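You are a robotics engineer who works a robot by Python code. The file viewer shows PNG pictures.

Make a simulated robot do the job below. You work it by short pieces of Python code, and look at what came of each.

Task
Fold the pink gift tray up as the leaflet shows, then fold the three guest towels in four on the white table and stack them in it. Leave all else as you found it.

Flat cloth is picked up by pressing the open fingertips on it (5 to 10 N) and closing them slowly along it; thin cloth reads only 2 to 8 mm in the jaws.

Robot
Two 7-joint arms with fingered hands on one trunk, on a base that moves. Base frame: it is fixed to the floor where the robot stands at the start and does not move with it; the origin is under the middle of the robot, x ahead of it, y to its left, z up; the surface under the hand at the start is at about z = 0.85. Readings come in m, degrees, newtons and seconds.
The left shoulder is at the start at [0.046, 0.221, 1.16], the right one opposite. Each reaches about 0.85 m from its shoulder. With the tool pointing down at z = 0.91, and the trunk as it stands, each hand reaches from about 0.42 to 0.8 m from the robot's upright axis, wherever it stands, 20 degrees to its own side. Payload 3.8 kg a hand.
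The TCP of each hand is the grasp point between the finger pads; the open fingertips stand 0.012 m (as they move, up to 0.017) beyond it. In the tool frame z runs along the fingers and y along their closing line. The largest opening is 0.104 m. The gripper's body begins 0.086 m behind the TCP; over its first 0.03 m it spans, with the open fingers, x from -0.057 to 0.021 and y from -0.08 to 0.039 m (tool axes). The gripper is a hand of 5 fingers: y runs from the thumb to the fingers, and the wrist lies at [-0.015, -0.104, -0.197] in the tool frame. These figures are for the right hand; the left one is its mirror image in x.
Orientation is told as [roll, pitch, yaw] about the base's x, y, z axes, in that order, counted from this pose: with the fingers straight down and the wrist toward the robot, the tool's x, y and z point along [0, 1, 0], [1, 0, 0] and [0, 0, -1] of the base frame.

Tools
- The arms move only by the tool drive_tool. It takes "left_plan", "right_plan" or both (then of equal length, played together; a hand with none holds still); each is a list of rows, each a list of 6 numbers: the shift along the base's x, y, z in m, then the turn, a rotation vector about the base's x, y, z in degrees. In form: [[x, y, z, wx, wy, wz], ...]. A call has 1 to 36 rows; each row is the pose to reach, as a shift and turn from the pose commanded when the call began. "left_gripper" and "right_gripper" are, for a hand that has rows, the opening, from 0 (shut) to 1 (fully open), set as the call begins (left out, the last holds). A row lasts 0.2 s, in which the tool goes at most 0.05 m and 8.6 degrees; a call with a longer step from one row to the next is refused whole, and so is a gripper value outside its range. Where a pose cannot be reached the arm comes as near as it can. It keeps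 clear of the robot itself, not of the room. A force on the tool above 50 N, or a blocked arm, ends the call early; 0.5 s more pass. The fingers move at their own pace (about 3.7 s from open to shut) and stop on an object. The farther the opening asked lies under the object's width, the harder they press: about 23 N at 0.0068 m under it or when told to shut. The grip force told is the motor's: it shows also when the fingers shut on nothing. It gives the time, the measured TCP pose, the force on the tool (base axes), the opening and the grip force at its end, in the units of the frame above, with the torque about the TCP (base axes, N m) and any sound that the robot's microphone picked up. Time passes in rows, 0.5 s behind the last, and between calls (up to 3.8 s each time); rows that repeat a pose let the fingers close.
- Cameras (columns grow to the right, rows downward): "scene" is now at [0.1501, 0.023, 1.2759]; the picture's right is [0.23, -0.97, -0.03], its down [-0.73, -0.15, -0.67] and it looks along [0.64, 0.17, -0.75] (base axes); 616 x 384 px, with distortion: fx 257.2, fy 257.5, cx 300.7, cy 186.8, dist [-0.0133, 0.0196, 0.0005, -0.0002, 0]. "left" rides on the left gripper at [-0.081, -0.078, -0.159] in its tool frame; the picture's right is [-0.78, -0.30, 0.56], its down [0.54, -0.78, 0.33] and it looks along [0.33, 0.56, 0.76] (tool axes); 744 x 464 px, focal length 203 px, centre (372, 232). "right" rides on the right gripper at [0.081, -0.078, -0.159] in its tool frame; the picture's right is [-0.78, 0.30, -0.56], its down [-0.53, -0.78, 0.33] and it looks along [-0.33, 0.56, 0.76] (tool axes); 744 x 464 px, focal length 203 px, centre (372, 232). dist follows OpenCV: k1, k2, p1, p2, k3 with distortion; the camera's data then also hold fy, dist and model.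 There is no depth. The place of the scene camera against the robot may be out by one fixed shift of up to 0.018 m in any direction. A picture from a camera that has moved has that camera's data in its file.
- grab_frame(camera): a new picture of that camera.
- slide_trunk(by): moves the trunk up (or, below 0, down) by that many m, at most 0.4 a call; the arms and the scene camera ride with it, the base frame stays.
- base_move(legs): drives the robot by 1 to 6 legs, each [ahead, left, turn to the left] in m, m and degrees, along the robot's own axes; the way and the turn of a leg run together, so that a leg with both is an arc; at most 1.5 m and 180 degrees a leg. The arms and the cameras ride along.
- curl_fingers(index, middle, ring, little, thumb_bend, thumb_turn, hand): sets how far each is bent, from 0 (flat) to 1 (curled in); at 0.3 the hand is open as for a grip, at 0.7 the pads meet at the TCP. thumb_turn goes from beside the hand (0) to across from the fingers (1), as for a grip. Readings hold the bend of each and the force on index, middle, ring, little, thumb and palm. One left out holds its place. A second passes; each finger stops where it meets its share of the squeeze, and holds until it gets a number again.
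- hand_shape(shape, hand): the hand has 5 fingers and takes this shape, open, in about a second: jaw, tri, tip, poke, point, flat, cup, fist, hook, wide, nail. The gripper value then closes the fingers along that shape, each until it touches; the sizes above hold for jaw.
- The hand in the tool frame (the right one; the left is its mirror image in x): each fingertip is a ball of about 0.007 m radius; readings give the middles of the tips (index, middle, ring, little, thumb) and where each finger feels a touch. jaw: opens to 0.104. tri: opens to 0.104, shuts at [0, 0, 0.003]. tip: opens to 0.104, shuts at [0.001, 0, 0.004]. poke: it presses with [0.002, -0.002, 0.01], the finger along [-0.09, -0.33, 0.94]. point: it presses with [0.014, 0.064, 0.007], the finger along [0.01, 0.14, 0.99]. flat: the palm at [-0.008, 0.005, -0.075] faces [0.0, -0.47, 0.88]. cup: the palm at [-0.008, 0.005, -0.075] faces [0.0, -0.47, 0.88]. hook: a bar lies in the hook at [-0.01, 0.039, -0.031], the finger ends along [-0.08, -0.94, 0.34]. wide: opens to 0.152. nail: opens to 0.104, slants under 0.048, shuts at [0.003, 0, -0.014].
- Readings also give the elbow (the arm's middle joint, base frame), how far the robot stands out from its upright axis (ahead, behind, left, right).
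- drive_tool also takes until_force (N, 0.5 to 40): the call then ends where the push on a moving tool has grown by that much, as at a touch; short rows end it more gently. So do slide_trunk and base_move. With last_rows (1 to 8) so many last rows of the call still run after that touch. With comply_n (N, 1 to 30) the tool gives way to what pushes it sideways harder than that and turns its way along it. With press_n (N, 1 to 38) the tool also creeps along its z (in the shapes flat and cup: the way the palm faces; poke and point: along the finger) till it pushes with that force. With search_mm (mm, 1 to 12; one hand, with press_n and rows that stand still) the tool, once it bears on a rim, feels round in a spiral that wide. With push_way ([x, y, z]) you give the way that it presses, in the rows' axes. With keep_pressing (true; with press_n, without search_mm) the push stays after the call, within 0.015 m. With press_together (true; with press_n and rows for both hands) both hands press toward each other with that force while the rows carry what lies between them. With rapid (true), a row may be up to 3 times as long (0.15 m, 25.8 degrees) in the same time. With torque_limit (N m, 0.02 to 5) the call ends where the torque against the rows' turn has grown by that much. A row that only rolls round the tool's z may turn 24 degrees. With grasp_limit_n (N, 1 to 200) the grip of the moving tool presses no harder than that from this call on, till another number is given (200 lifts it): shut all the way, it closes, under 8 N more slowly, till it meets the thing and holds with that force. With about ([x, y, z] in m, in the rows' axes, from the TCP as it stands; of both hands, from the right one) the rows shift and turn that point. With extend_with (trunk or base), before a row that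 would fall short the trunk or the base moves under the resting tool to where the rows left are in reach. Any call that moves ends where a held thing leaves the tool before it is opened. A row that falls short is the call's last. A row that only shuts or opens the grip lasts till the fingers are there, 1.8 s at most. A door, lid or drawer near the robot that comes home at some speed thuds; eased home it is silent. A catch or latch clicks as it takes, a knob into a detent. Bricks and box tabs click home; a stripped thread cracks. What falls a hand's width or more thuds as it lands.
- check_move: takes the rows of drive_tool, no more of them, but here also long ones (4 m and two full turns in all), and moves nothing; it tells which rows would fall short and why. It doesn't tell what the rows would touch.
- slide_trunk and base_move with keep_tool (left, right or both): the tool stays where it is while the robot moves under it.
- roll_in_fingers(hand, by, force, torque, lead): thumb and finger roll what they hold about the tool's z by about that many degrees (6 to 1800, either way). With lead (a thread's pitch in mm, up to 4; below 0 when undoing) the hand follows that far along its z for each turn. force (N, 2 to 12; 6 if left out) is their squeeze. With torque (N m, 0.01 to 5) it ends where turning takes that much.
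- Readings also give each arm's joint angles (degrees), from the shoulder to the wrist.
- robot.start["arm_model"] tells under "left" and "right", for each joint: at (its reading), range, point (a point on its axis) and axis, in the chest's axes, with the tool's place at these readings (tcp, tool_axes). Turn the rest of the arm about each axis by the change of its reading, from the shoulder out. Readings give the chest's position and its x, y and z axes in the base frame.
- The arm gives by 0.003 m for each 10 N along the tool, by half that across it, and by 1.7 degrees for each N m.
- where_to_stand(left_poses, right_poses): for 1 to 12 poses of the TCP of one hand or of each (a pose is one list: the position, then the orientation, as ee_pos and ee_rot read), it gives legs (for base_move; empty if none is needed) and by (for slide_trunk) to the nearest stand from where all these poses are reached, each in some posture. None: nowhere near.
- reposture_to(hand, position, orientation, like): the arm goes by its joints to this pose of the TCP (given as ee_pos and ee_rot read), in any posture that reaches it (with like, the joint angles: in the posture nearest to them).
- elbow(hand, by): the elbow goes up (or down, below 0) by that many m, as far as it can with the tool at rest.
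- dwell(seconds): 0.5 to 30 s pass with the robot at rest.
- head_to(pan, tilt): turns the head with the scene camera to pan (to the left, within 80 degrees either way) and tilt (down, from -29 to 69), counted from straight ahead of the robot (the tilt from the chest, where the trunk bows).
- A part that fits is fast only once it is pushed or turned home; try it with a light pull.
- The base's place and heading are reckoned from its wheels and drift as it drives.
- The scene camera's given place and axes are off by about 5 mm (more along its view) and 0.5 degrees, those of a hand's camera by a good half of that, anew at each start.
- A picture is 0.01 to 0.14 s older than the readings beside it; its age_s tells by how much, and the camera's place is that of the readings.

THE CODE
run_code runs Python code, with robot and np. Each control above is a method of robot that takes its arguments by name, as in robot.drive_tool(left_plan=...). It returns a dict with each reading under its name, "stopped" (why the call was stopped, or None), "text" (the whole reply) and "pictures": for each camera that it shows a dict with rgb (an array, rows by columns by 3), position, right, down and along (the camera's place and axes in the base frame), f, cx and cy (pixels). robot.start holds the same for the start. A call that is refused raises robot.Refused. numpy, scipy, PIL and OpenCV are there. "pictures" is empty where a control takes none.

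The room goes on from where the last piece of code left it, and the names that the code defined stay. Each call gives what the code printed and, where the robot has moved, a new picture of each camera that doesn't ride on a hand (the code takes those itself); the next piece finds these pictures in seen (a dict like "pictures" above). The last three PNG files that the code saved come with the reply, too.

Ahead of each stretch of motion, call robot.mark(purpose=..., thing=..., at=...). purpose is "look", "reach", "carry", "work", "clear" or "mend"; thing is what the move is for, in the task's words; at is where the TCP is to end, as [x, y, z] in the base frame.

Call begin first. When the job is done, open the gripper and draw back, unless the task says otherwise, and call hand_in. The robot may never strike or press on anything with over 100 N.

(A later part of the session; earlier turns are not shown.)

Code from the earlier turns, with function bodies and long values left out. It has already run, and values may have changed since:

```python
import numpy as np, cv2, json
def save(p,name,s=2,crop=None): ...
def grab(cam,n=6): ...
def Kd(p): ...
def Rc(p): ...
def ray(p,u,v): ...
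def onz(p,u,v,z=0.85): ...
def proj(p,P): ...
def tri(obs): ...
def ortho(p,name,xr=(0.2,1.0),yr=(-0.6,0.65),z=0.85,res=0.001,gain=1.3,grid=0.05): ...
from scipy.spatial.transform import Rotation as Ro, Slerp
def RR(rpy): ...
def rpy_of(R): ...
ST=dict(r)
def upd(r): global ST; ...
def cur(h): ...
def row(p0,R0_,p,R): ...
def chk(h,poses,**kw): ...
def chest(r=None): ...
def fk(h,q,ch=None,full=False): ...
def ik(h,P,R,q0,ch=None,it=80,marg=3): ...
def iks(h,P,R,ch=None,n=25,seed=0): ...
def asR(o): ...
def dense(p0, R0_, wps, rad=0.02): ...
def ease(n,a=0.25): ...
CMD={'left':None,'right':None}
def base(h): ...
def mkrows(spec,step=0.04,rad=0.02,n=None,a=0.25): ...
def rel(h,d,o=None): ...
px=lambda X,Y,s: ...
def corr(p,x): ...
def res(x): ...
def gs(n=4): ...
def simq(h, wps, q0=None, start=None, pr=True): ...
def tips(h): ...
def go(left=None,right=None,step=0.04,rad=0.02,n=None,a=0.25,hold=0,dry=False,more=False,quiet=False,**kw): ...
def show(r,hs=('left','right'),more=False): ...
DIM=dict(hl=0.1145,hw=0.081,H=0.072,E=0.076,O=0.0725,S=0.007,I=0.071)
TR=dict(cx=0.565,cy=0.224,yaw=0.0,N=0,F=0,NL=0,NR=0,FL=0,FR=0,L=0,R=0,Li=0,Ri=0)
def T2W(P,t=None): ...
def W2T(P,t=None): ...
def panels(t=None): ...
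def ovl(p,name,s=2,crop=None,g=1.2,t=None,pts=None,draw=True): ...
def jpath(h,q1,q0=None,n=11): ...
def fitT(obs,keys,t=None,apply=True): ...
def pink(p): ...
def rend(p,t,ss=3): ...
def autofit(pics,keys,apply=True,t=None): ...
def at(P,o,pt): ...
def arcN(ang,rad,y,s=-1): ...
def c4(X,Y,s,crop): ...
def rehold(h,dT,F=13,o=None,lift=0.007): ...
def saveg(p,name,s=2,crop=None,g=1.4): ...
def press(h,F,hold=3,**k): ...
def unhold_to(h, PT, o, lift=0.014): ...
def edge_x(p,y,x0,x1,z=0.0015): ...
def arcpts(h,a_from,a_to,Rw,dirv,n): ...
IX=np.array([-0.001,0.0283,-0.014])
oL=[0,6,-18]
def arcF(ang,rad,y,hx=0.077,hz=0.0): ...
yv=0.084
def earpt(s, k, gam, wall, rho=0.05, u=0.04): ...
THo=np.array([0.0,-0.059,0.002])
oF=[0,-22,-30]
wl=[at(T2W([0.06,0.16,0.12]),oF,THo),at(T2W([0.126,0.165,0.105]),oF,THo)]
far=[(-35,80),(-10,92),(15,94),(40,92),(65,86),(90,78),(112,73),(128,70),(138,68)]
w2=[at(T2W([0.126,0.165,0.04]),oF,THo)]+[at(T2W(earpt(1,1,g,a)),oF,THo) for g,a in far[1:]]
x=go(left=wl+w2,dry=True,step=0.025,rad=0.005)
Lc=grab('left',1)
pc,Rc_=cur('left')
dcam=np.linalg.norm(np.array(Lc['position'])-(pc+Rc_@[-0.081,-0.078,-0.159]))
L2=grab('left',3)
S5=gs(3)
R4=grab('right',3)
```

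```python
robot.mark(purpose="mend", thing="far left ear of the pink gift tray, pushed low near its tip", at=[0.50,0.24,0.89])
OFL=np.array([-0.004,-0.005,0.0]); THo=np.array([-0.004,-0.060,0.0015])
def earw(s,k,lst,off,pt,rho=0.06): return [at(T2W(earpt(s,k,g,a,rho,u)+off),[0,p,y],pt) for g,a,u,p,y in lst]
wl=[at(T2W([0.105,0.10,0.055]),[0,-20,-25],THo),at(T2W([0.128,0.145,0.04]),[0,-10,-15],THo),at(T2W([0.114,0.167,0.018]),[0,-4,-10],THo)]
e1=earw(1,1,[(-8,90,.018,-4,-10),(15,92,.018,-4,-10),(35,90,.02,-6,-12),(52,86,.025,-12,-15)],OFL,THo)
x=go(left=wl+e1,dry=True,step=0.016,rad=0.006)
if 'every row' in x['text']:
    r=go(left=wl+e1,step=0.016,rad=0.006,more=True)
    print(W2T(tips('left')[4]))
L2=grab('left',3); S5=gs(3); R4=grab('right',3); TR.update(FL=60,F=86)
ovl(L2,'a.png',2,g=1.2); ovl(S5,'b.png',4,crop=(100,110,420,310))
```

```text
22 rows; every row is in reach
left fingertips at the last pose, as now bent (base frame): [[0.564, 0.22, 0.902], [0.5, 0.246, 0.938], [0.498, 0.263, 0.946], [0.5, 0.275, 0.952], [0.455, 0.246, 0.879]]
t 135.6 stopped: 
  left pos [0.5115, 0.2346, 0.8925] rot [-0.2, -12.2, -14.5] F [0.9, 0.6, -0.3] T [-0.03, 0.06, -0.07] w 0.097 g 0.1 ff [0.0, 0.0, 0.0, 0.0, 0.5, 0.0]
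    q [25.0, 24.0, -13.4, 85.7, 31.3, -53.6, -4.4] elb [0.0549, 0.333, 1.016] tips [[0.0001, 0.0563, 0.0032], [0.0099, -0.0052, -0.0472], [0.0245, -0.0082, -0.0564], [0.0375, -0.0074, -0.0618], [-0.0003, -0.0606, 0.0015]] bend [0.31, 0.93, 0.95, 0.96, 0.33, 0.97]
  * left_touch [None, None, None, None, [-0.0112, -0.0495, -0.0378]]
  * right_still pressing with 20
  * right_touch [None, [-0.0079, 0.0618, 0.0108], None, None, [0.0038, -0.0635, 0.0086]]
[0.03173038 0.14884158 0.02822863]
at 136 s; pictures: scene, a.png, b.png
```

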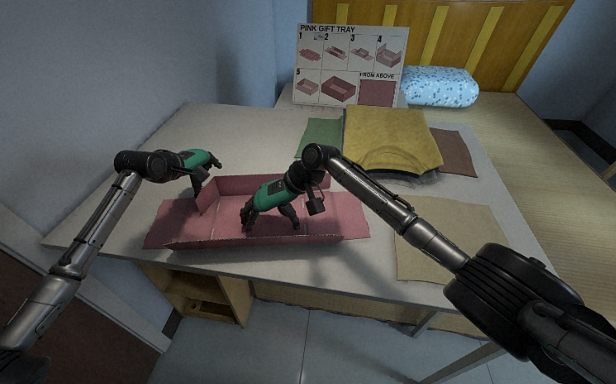

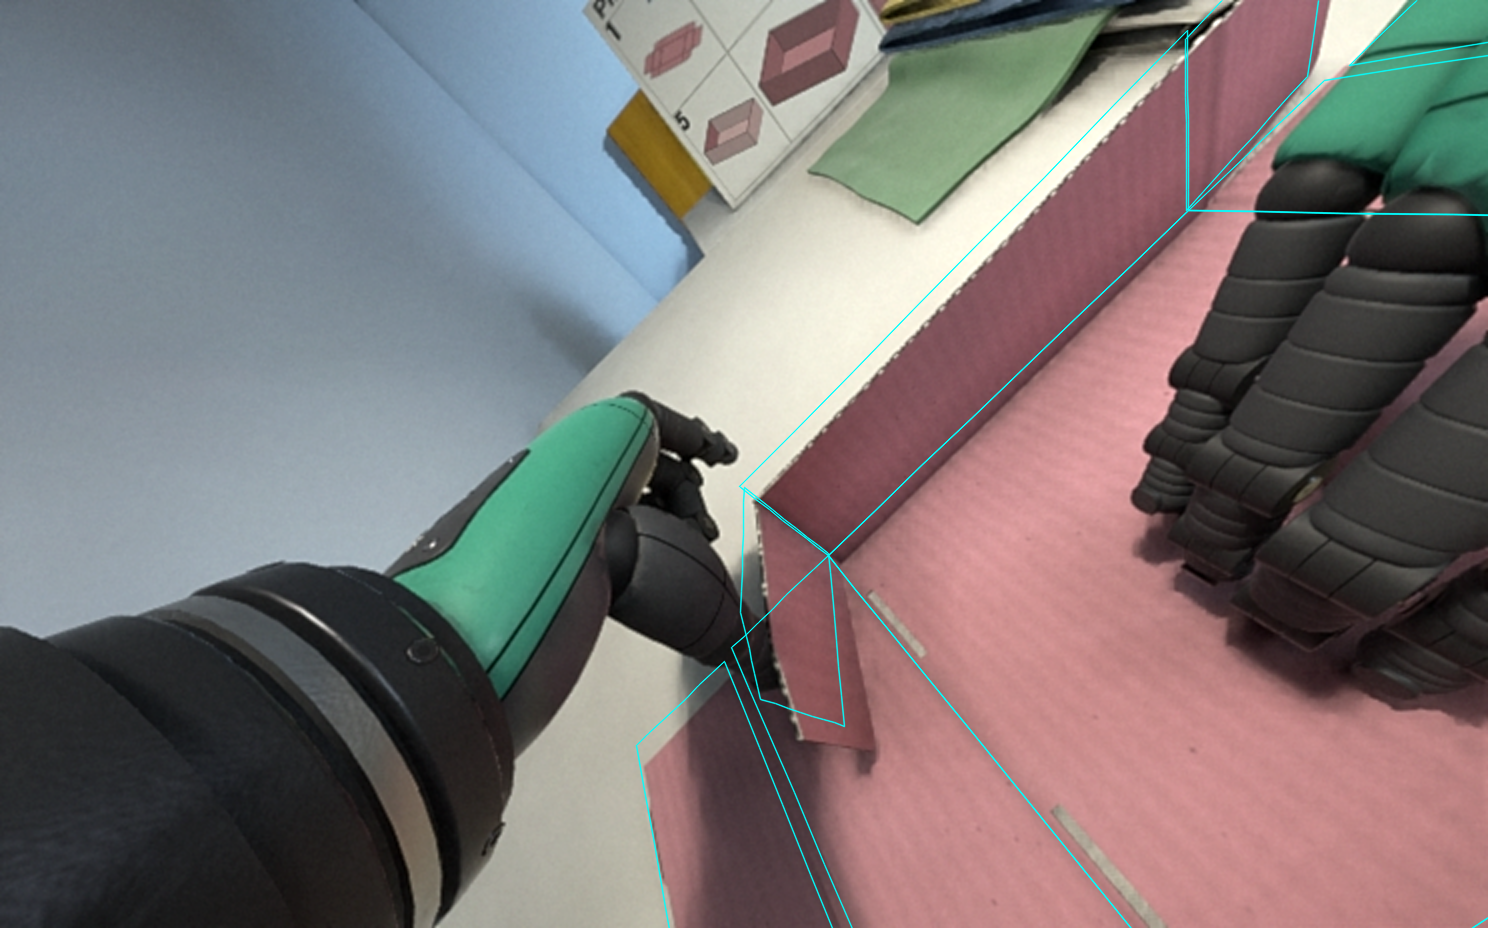

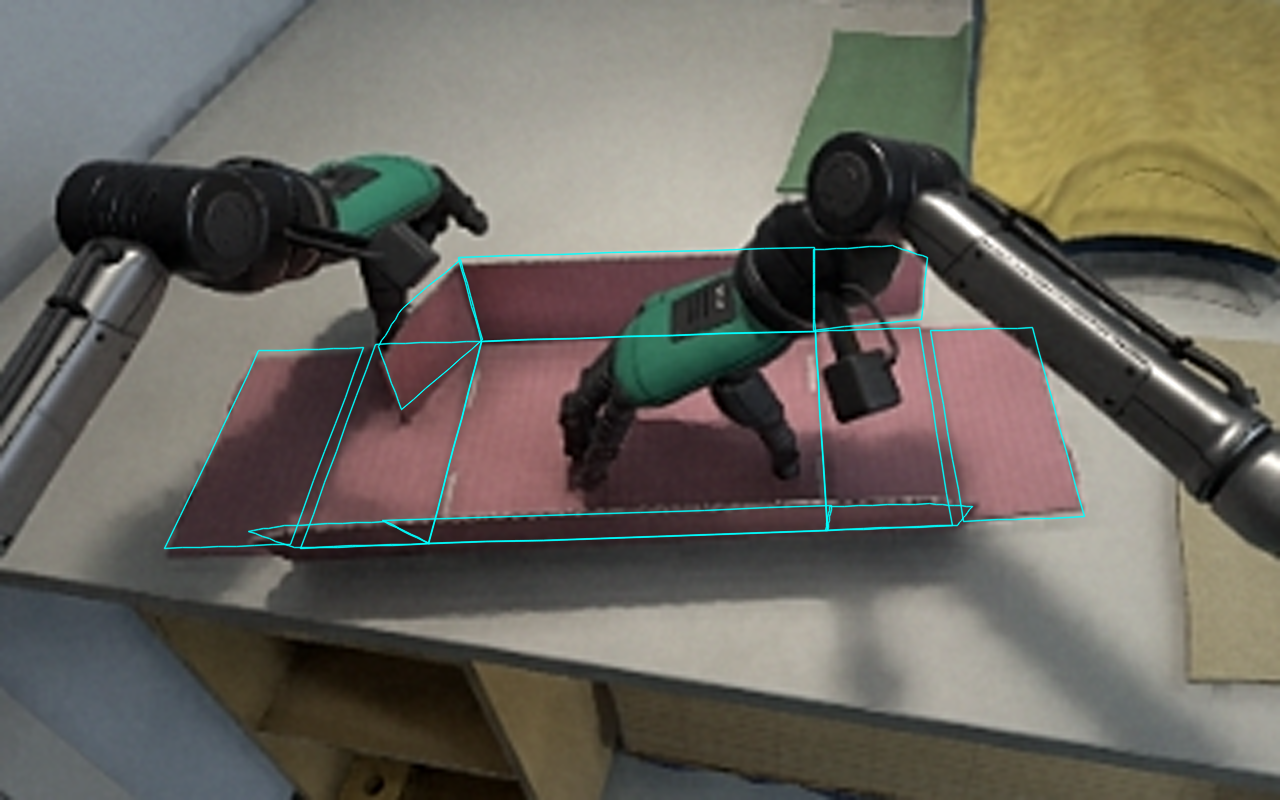

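```python
robot.mark(purpose="work", thing="far left ear of the pink gift tray, folded in", at=[0.52,0.145,0.91])
THo=np.array([-0.001,-0.0605,0.0015]); OFL=np.array([-0.005,-0.004,0.0])
e2=earw(1,1,[(72,82,.028,-19,-20),(95,75,.028,-22,-26),(115,68,.023,-22,-30),(134,63,.02,-22,-30)],OFL,THo)
r=go(left=e2,step=0.016,rad=0.006,more=True)
print(W2T(tips('left')[4]))
L2=grab('left',3); S5=gs(3); R4=grab('right',3); TR.update(FL=141,F=63)
ovl(L2,'a.png',2,g=1.2); ovl(S5,'b.png',4,crop=(100,110,420,310))
```

```text
t 138.3 stopped: 
  left pos [0.521, 0.1417, 0.9123] rot [0.1, -22.4, -29.6] F [0.1, 0.1, 0.2] T [0.04, 0.06, -0.02] w 0.0915 g 0.2 ff [0.0, 0.0, 0.1, 0.0, 0.4, 0.0]
    q [26.7, 21.6, -19.4, 85.1, 43.6, -44.0, -18.5] elb [0.0631, 0.3189, 1.0148] tips [[0.0001, 0.0563, 0.0032], [0.0099, -0.0052, -0.0472], [0.0245, -0.0082, -0.0564], [0.0375, -0.0074, -0.0618], [-0.0003, -0.0558, 0.0017]] bend [0.31, 0.93, 0.95, 0.96, 0.38, 0.97]
  * left_touch [None, None, None, None, [-0.0001, -0.0489, 0.0063]]
  * right_still pressing with 20
  * right_touch [None, [-0.0087, 0.0629, 0.0114], None, None, [0.004, -0.0631, 0.0076]]
[0.05038077 0.06552216 0.03946406]
at 139 s; pictures: scene, a.png, b.png
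```

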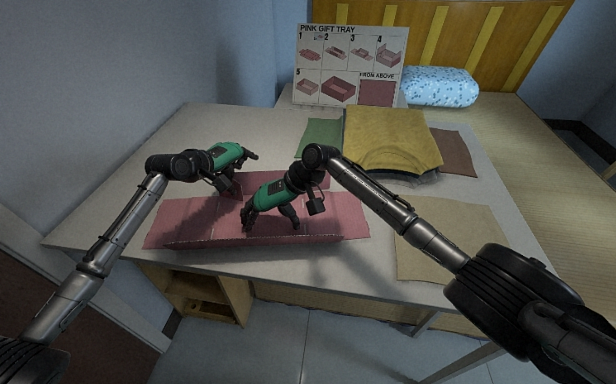

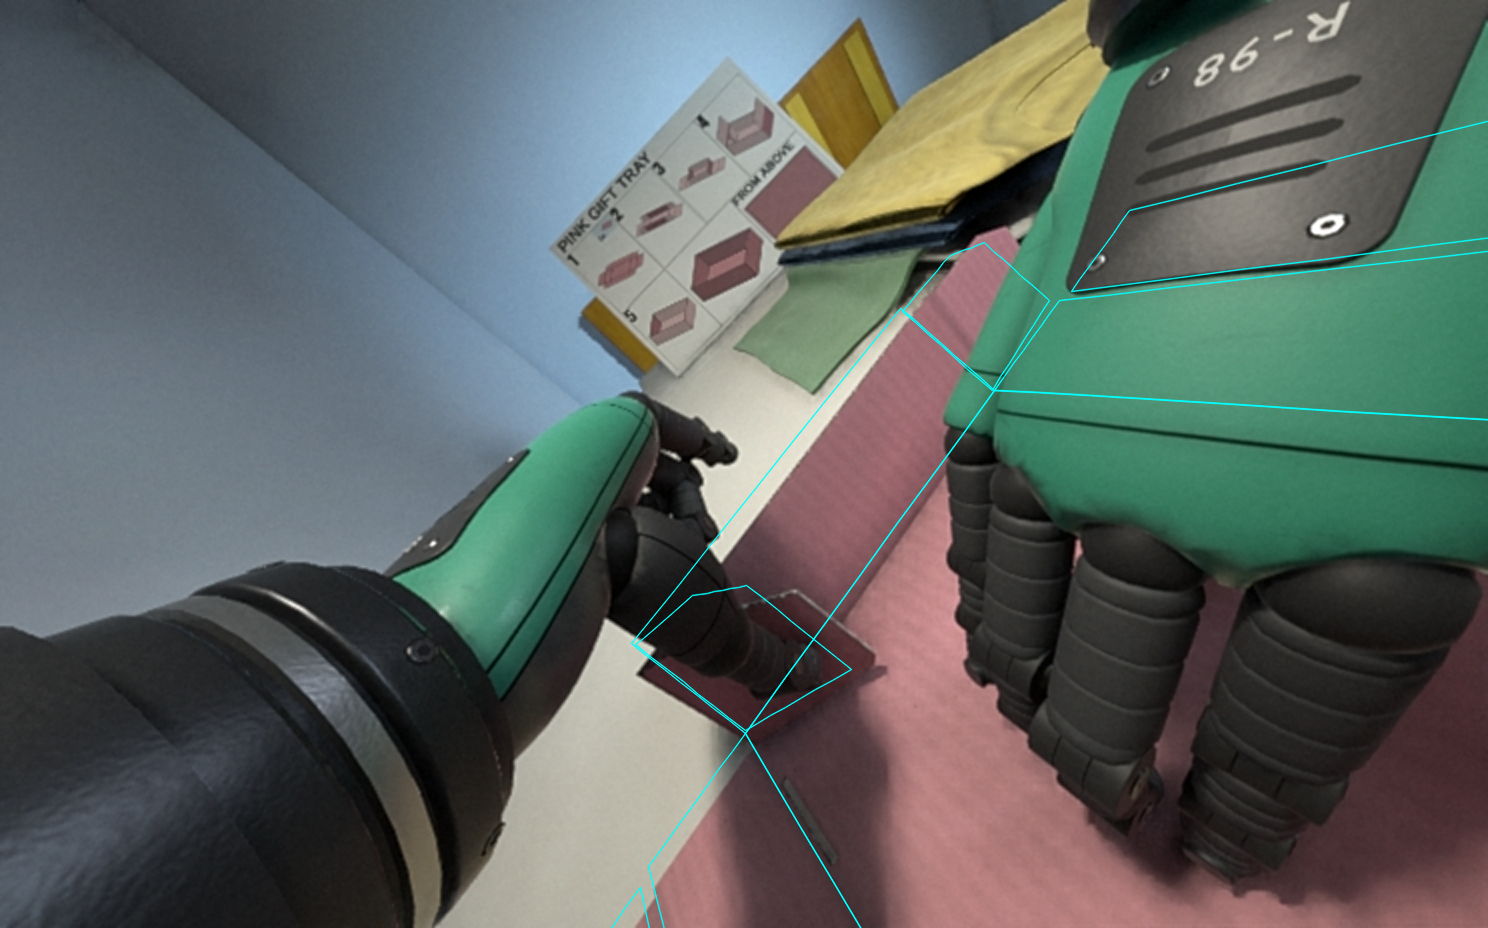

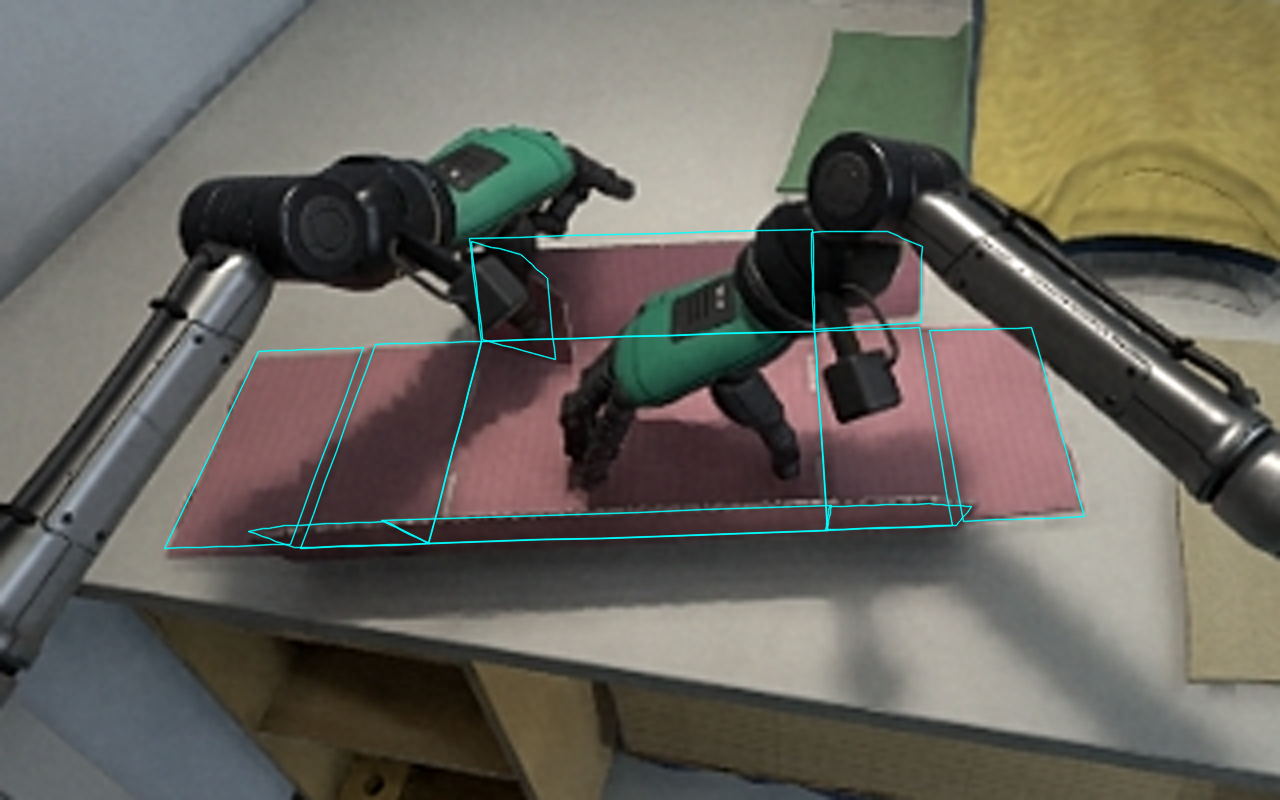

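```python
cr=(100,110)
fitT([(S5,c4(168,555,4,cr),'Li',2),(S5,c4(256,357,4,cr),'Li',1),(S5,c4(1083,517,4,cr),'Ri',2),(S5,c4(1034,329,4,cr),'Ri',1)],['cx','cy','yaw'])
robot.mark(purpose="reach", thing="near left ear of the pink gift tray", at=[0.335,0.265,0.90])
OFL=np.array([-0.002,-0.003,0.0])
back=earw(1,1,[(110,75,.028,-22,-28),(85,77,.034,-22,-25),(62,77,.045,-24,-18)],OFL,THo)
wl=back+[at(T2W([-0.03,0.16,0.095]),[0,-28,-8],THo),at(T2W([-0.125,0.168,0.092]),[0,-31,0],THo),at(T2W([-0.132,0.17,0.05]),[0,-31,0],THo),at(T2W([-0.118,0.17,0.022]),[0,-31,0],THo)]
e1=earw(-1,1,[(-8,78,.023,-31,0),(15,85,.023,-31,0),(35,86,.025,-30,-2),(52,82,.028,-28,-6)],OFL,THo)
e2=earw(-1,1,[(72,76,.028,-24,-12),(95,68,.026,-20,-17),(115,63,.022,-18,-20),(136,59,.02,-16,-20)],OFL,THo)
x=go(left=wl+e1+e2,dry=True,step=0.03,rad=0.006)
if 'every row' in x['text']:
    r=go(left=wl,step=0.03,rad=0.012)
    robot.mark(purpose="work", thing="near left ear of the pink gift tray, folded in", at=[float(v) for v in e2[-1][0]])
    r=go(left=e1,step=0.016,rad=0.006,more=True)
    print(W2T(tips('left')[4]))
L2=grab('left',3); S5=gs(3); R4=grab('right',3); TR.update(FL=78,F=77,NL=60,N=82)
ovl(L2,'a.png',2,g=1.2); ovl(S5,'b.png',4,crop=(100,110,420,310)); ovl(R4,'c.png',2)
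```

```text
{'cx': np.float64(0.4266), 'cy': np.float64(0.0976), 'yaw': np.float64(2.854)} res [-0.9 -0.1  0.3 -0.4  1.   0.  -0.3 -0.3]
23 rows; every row is in reach
left fingertips at the last pose, as now bent (base frame): [[0.471, 0.125, 0.92], [0.406, 0.157, 0.952], [0.406, 0.174, 0.959], [0.408, 0.186, 0.965], [0.37, 0.159, 0.89]]
t 142.0 stopped: 
  left pos [0.3503, 0.2621, 0.9038] rot [-0.4, -31.3, 0.6] F [0.2, 0.1, 0.2] T [0.01, 0.05, -0.02] w 0.0957 g 0.3 ff [0.1, 0.1, 0.0, 0.0, 0.0, 0.0]
  * right_still pressing with 20
  * right_touch [None, [-0.008, 0.0619, 0.0115], None, None, [0.0041, -0.0634, 0.008]]
t 143.9 stopped: 
  left pos [0.4309, 0.2384, 0.9144] rot [-0.2, -28.4, -5.4] F [-0.1, 0.2, 0.0] T [0.02, 0.06, -0.03] w 0.0915 g 0.0 ff [0.1, 0.0, 0.0, 0.0, 0.4, 0.1]
    q [-2.8, 19.5, -2.2, 113.0, 13.8, -40.5, 6.7] elb [-0.071, 0.3171, 0.977] tips [[0.0001, 0.0563, 0.0032], [0.0099, -0.0052, -0.0472], [0.0245, -0.0082, -0.0564], [0.0375, -0.0074, -0.0618], [-0.0001, -0.0573, 0.0011]] bend [0.31, 0.93, 0.95, 0.96, 0.38, 0.98]
  * left_touch [None, None, None, None, [-0.0073, -0.0536, 0.0017]]
  * right_still pressing with 20
  * right_touch [None, [-0.0076, 0.0624, 0.011], None, None, [0.0038, -0.0639, 0.0081]]
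[-0.03802901  0.14747225  0.03617943]
at 144 s; pictures: scene, a.png, b.png, c.png
```

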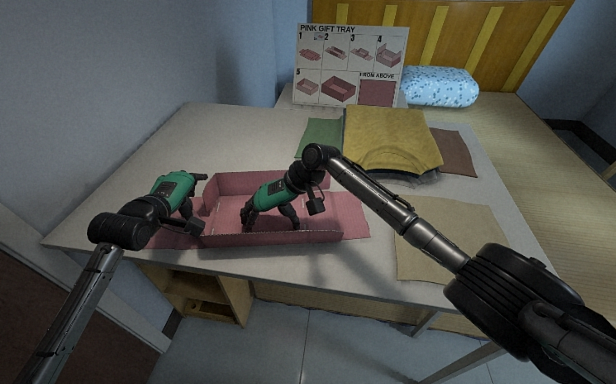

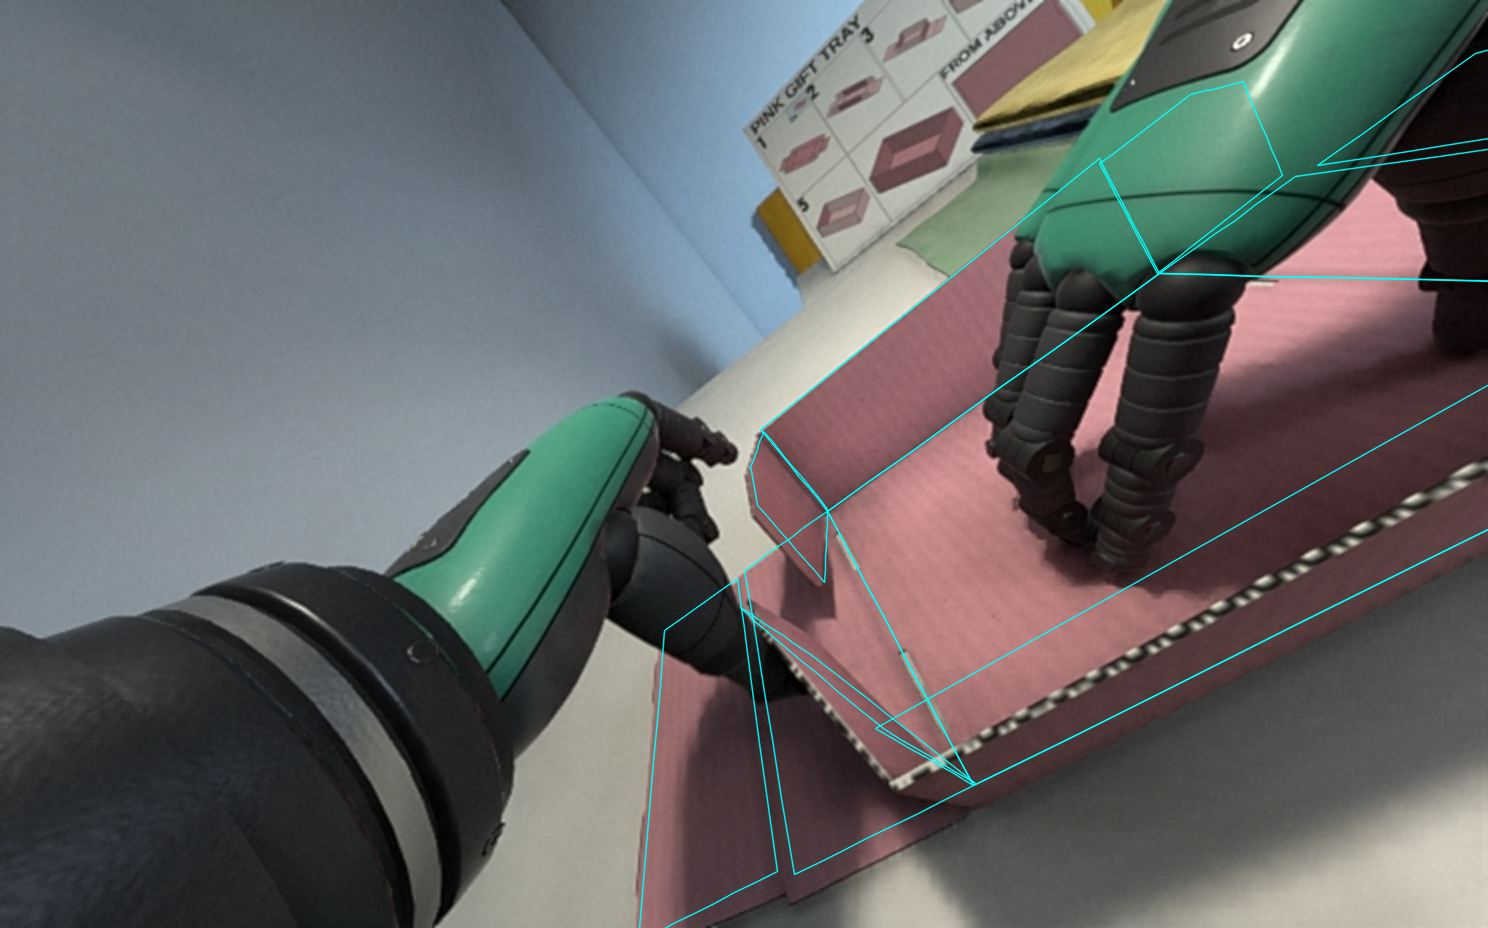

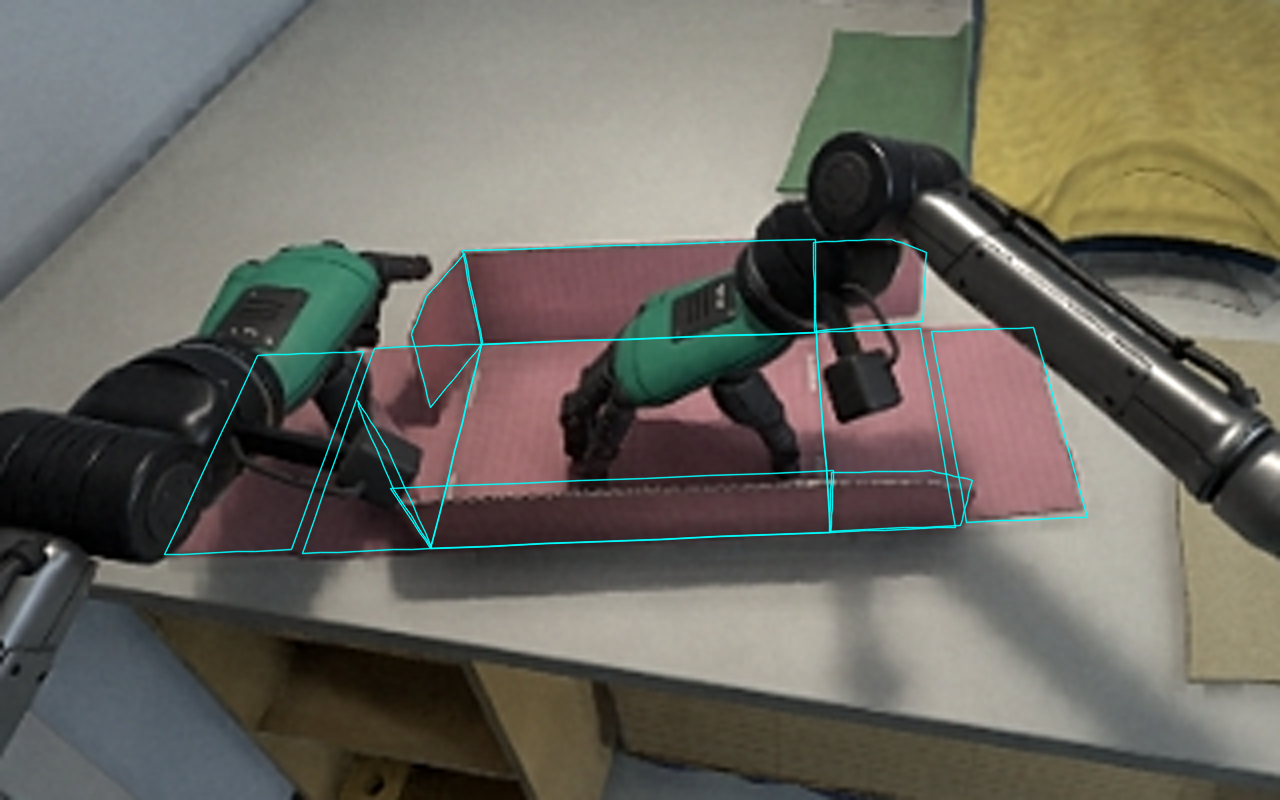

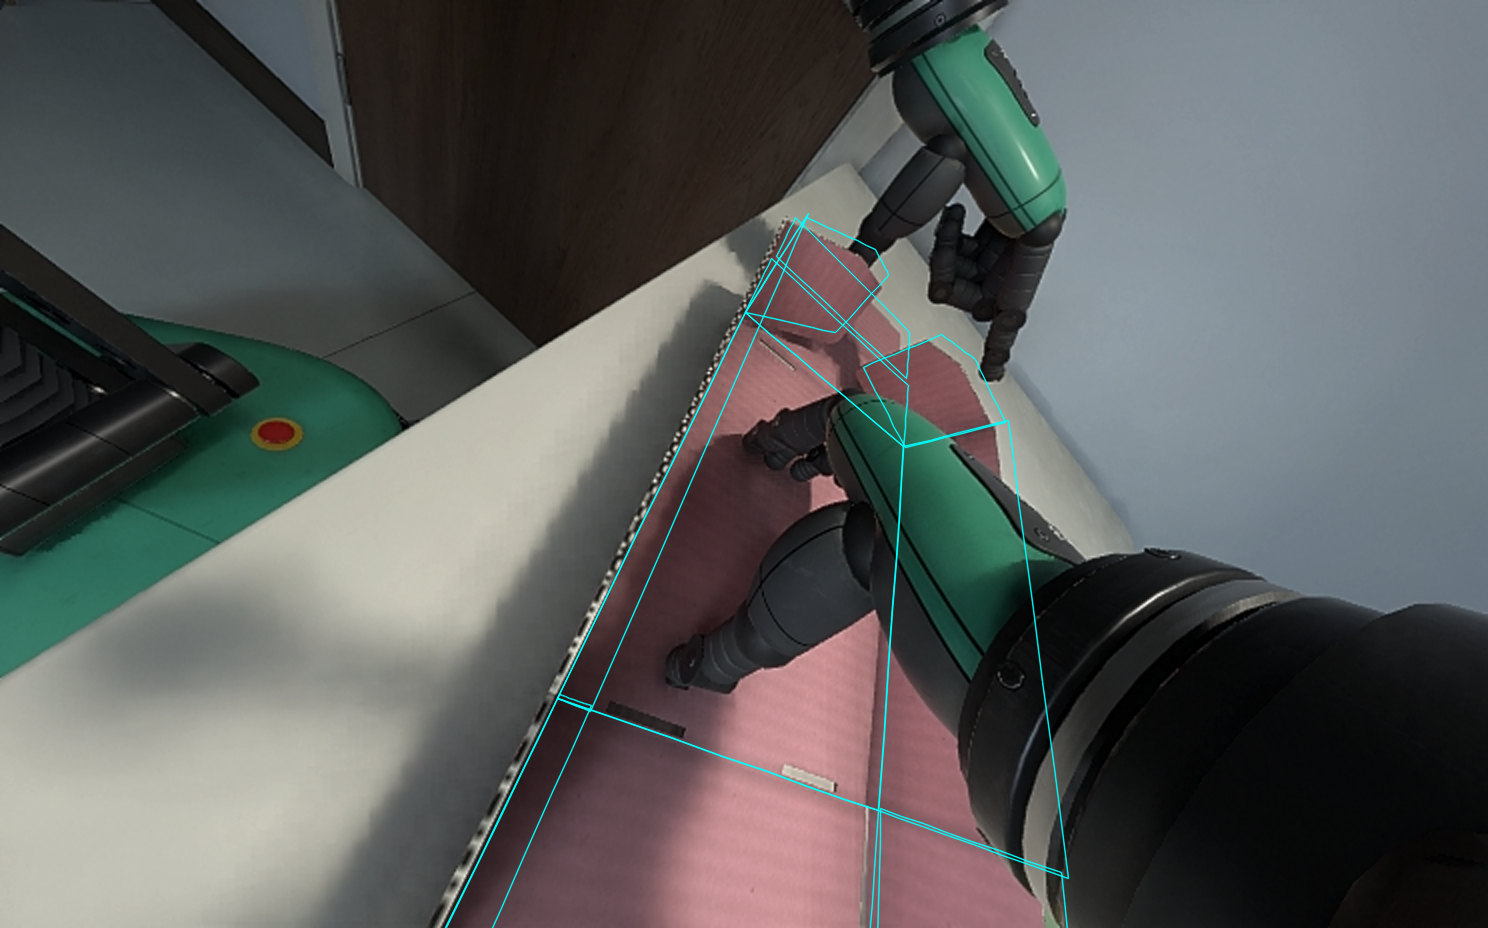

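```python
OFL=np.array([-0.004,-0.001,0.0]); THo=np.array([0,-0.058,0.0015])
e2=earw(-1,1,[(72,73,.028,-24,-12),(95,68,.026,-20,-17),(115,64,.022,-18,-20),(142,61,.02,-16,-20)],OFL,THo)
r=go(left=e2,step=0.016,rad=0.006,more=True)
print(W2T(tips('left')[4]))
S4=gs(2); R3=grab('right',2); TR.update(NL=150,N=61); ovl(R3,'a.png',3,crop=(250,60,600,330))
back=earw(-1,1,[(112,65,.026,-18,-22),(85,66,.036,-18,-28),(62,66,.05,-16,-38)],OFL,THo)+[at(T2W([-0.035,0.165,0.115]),[0,-8,-60],THo)]
robot.mark(purpose="clear", thing="near left ear of the pink gift tray", at=[float(v) for v in back[-1][0]])
r=go(left=back,step=0.035,rad=0.012,more=True)
L2=grab('left',3); S5=gs(3); R4=grab('right',3); TR.update(NL=77,N=66)
ovl(L2,'c.png',2,g=1.2); ovl(S5,'b.png',4,crop=(100,110,420,310))
```

```text
t 148.7 stopped: 
  left pos [0.4122, 0.1404, 0.9039] rot [-0.4, -16.5, -19.3] F [0.4, -0.1, 0.0] T [0.04, 0.02, 0.0] w 0.0926 g 0.0 ff [0.0, 0.1, 0.1, 0.0, 0.3, 0.0]
    q [6.6, 21.3, -15.1, 112.2, 20.0, -55.7, 3.9] elb [-0.027, 0.3198, 0.982] tips [[0.0001, 0.0563, 0.0032], [0.0099, -0.0052, -0.0472], [0.0245, -0.0082, -0.0564], [0.0375, -0.0074, -0.0618], [-0.0004, -0.0556, 0.002]] bend [0.31, 0.93, 0.95, 0.96, 0.37, 0.98]
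  * right_still pressing with 20
  * right_touch [None, [-0.0083, 0.0623, 0.011], None, None, [0.0043, -0.0638, 0.0079]]
[-0.06121174  0.0629726   0.03619383]
t 151.2 stopped: 
  left pos [0.4112, 0.2112, 0.9741] rot [0.2, -8.3, -59.4] F [0.4, 0.0, -0.3] T [-0.02, 0.03, -0.04] w 0.0975 g 0.2 ff [0.0, 0.1, 0.0, 0.1, 0.0, 0.0]
    q [28.6, 41.1, -16.2, 96.5, 76.4, -74.5, -40.8] elb [0.0498, 0.407, 1.064] tips [[0.0001, 0.0563, 0.0032], [0.0099, -0.0052, -0.0472], [0.0245, -0.0082, -0.0564], [0.0375, -0.0074, -0.0618], [0.0002, -0.059, 0.0007]] bend [0.31, 0.93, 0.95, 0.96, 0.05, 0.98]
  * right_still pressing with 20
  * right_touch [None, [-0.0072, 0.0616, 0.0115], None, None, [0.0044, -0.0639, 0.0088]]
at 151 s; pictures: scene, a.png, c.png, b.png
```

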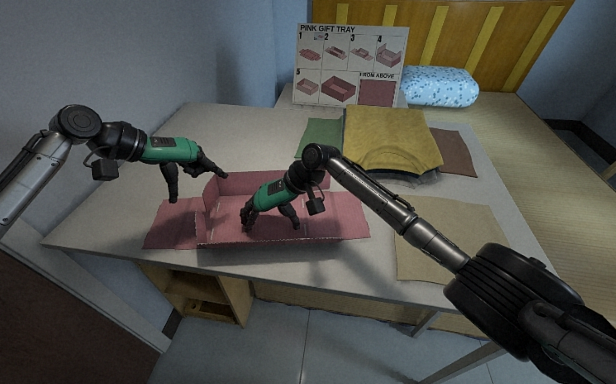

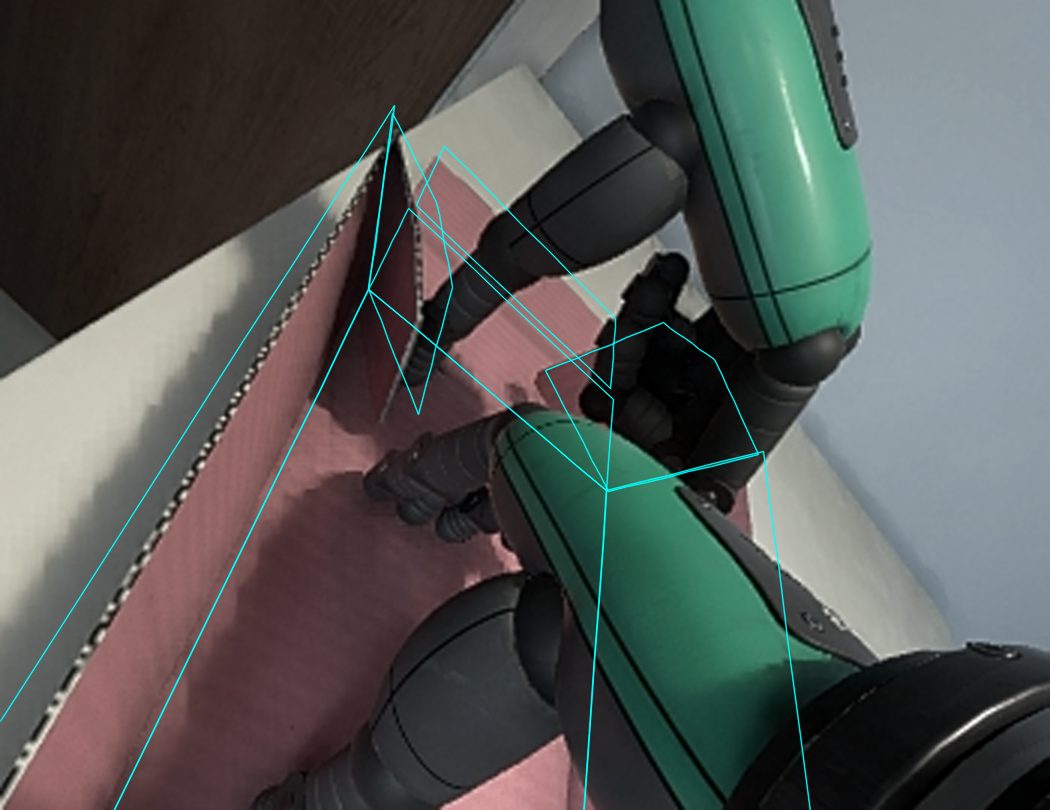

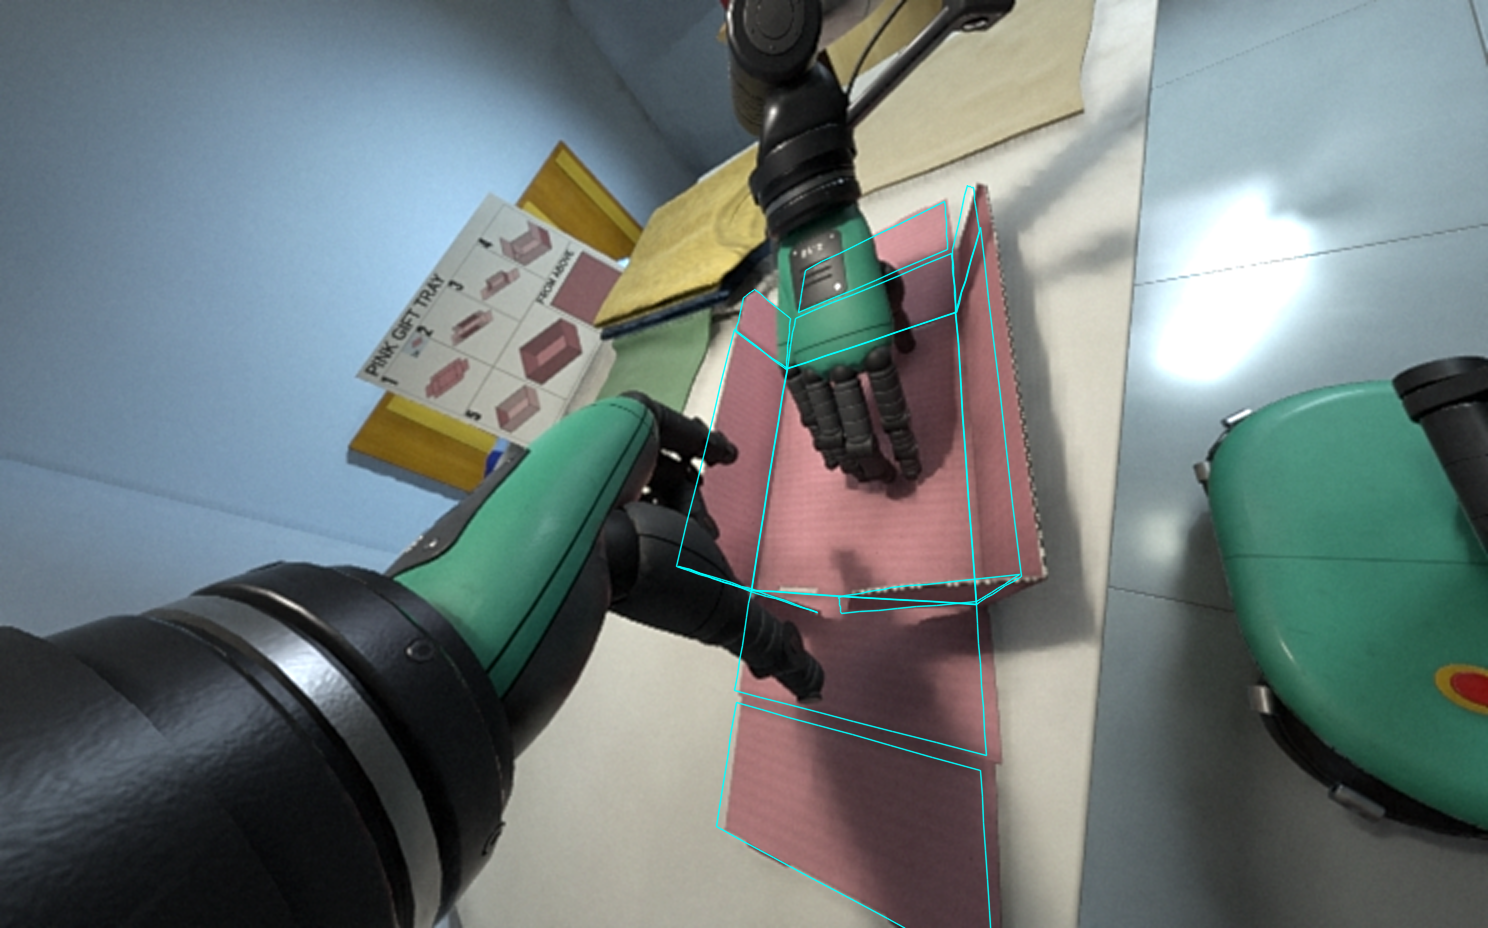

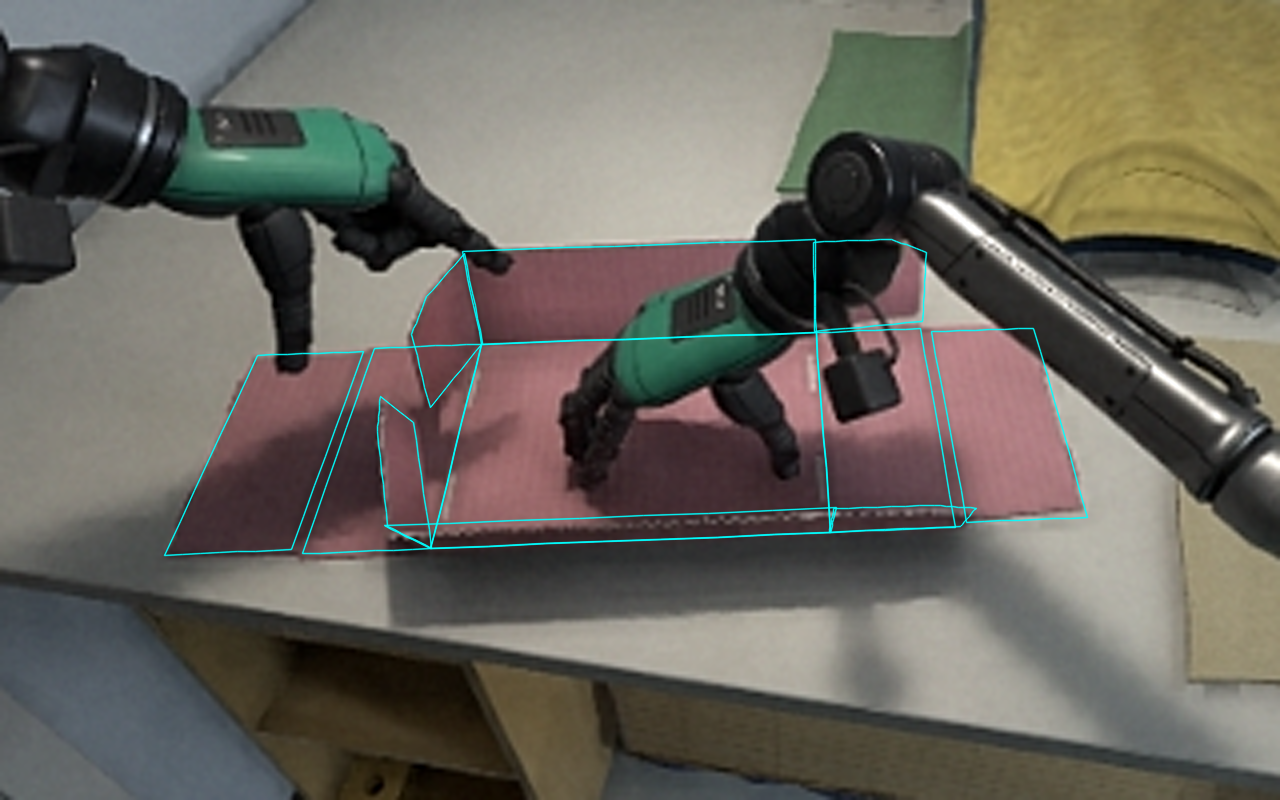

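```python
TR.update(NL=80,N=62,F=75,FL=77,cx=0.4262)
def go2(left,right,nl,nr,dl=0,dr=0,rad=0.02,dry=False,more=False,**kw):
    # both hands in one call, each with its own start delay and length in rows
    a,ea=mkrows({'left':left},n=nl,rad=rad); b,eb=mkrows({'right':right},n=nr,rad=rad)
    A=[[0.]*6]*dl+a['left_plan']; B=[[0.]*6]*dr+b['right_plan']; n=max(len(A),len(B)); A+=[A[-1]]*(n-len(A)); B+=[B[-1]]*(n-len(B))
    for M in (A,B):
        M_=np.array([[0]*6]+M); st=np.linalg.norm(np.diff(M_[:,:3],axis=0),axis=1).max(); Q=Ro.from_rotvec(M_[:,3:],degrees=True); sr=np.degrees((Q[1:]*Q[:-1].inv()).magnitude().max())
        if dry: print('max step',round(st,3),round(sr,1))
    if dry:
        x=robot.check_move(left_plan=A,right_plan=B); print(x['text']); return x
    r=upd(robot.drive_tool(left_plan=A,right_plan=B,**kw))
    for h,e in (('left',ea['left']),('right',eb['right'])):
        CMD[h]=e if (not r['stopped'] and np.linalg.norm(e[0]-cur(h)[0])<0.012) else None
    show(r,more=more); return r
yT=TR['yaw']
holdL=[(T2W([-0.02,0.03,0.115]),[0,-1.3,yT-90]),(T2W([-0.02,0.025,0.022]),[0,-1.3,yT-90])]
THr=np.array([0,-0.059,0.001])
wr=[rel('right',[0,0,0.10]),at(T2W([0.03,-0.15,0.125]),[0,-6,55],THr),at(T2W([0.128,-0.168,0.10]),[0,-6,14],THr)]
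OFR=np.array([-0.002,0.002,0.0])
e0=[at(T2W([0.128,-0.17,0.045]),[0,-5,12],THr),at(T2W([0.116,-0.171,0.018]),[0,-4,12],THr)]
e1=earw(1,-1,[(-10,88,.018,-4,12),(15,91,.018,-4,12),(35,90,.02,-6,14),(52,87,.025,-12,17)],OFR,THr)
e2=earw(1,-1,[(72,82,.028,-19,22),(95,77,.028,-22,28),(115,73,.023,-22,32),(140,71,.02,-22,32)],OFR,THr)
x=go2(holdL,wr,9,14,dl=5,dry=True,rad=0.03)
simq('right',wr+e0+e1+e2)
go(right=wr+e0+e1+e2,dry=True,step=0.05,rad=0.004,a=0)
```

```text
max step 0.033 5.7
max step 0.043 8.0
every row is in reach
left fingertips at the last pose, as now bent (base frame): [[0.407, 0.065, 0.87], [0.413, 0.127, 0.919], [0.428, 0.132, 0.928], [0.44, 0.133, 0.934], [0.401, 0.18, 0.869]]
right fingertips at the last pose, as now bent (base frame): [[0.675, -0.03, 0.956], [0.679, -0.047, 0.954], [0.683, -0.063, 0.958], [0.682, -0.079, 0.977], [0.563, -0.064, 0.945]]
[0.39  0.061 0.952] [ 0. -1. 92.] q [ 53.  10. -47.  75.  70. -80. -49.] elb [ 0.16 -0.25  1.08] err 0.0
[ 0.497 -0.003  0.982] [ 0. -6. 55.] q [ 54.  14. -40.  73.  56. -67. -22.] elb [ 0.16 -0.27  1.09] err 0.0
[ 0.619 -0.05   0.957] [-0. -6. 14.] q [ 66.   1. -41.  39.  29. -52.  12.] elb [ 0.19 -0.21  1.14] err 0.0
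[ 0.62  -0.054  0.901] [ 0. -5. 12.] q [ 67.  -4. -42.  24.  28. -42.  11.] elb [ 0.19 -0.18  1.15] err 0.0
[ 0.608 -0.055  0.873] [ 0. -4. 12.] q [ 64.  -3. -42.  26.  27. -41.  12.] elb [ 0.19 -0.19  1.13] err 0.0
[ 0.582 -0.056  0.874] [ 0. -4. 12.] q [ 55.   5. -44.  46.  24. -49.  19.] elb [ 0.17 -0.22  1.09] err 0.0
[ 0.555 -0.056  0.874] [ 0. -4. 12.] q [ 50.   9. -44.  59.  21. -54.  23.] elb [ 0.15 -0.25  1.07] err 0.0
[ 0.536 -0.046  0.878] [-0. -6. 14.] q [ 46.  12. -45.  68.  20. -55.  25.] elb [ 0.14 -0.26  1.06] err 0.0
[ 0.522 -0.032  0.892] [  0. -12.  17.] q [ 42.  15. -45.  77.  16. -52.  27.] elb [ 0.12 -0.28  1.04] err 0.0
[ 0.51  -0.01   0.907] [ -0. -19.  22.] q [ 38.  17. -46.  84.  14. -46.  27.] elb [ 0.11 -0.29  1.04] err 0.0
[0.506 0.018 0.915] [  0. -22.  28.] q [ 39.  17. -48.  83.  18. -41.  22.] elb [ 0.11 -0.28  1.04] err 0.0
[0.51  0.042 0.912] [  0. -22.  32.] q [ 42.  15. -51.  78.  23. -38.  18.] elb [ 0.12 -0.27  1.05] err 0.0
[0.525 0.063 0.905] [  0. -22.  32.] q [ 45.  10. -52.  71.  22. -36.  18.] elb [ 0.13 -0.25  1.05] err 0.0
18 rows; every row is in reach
right fingertips at the last pose, as now bent (base frame): [[0.568, 0.097, 0.92], [0.578, 0.083, 0.919], [0.585, 0.068, 0.923], [0.586, 0.05, 0.94], [0.479, 0.034, 0.878]]
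at 153 s; pictures: scene
```

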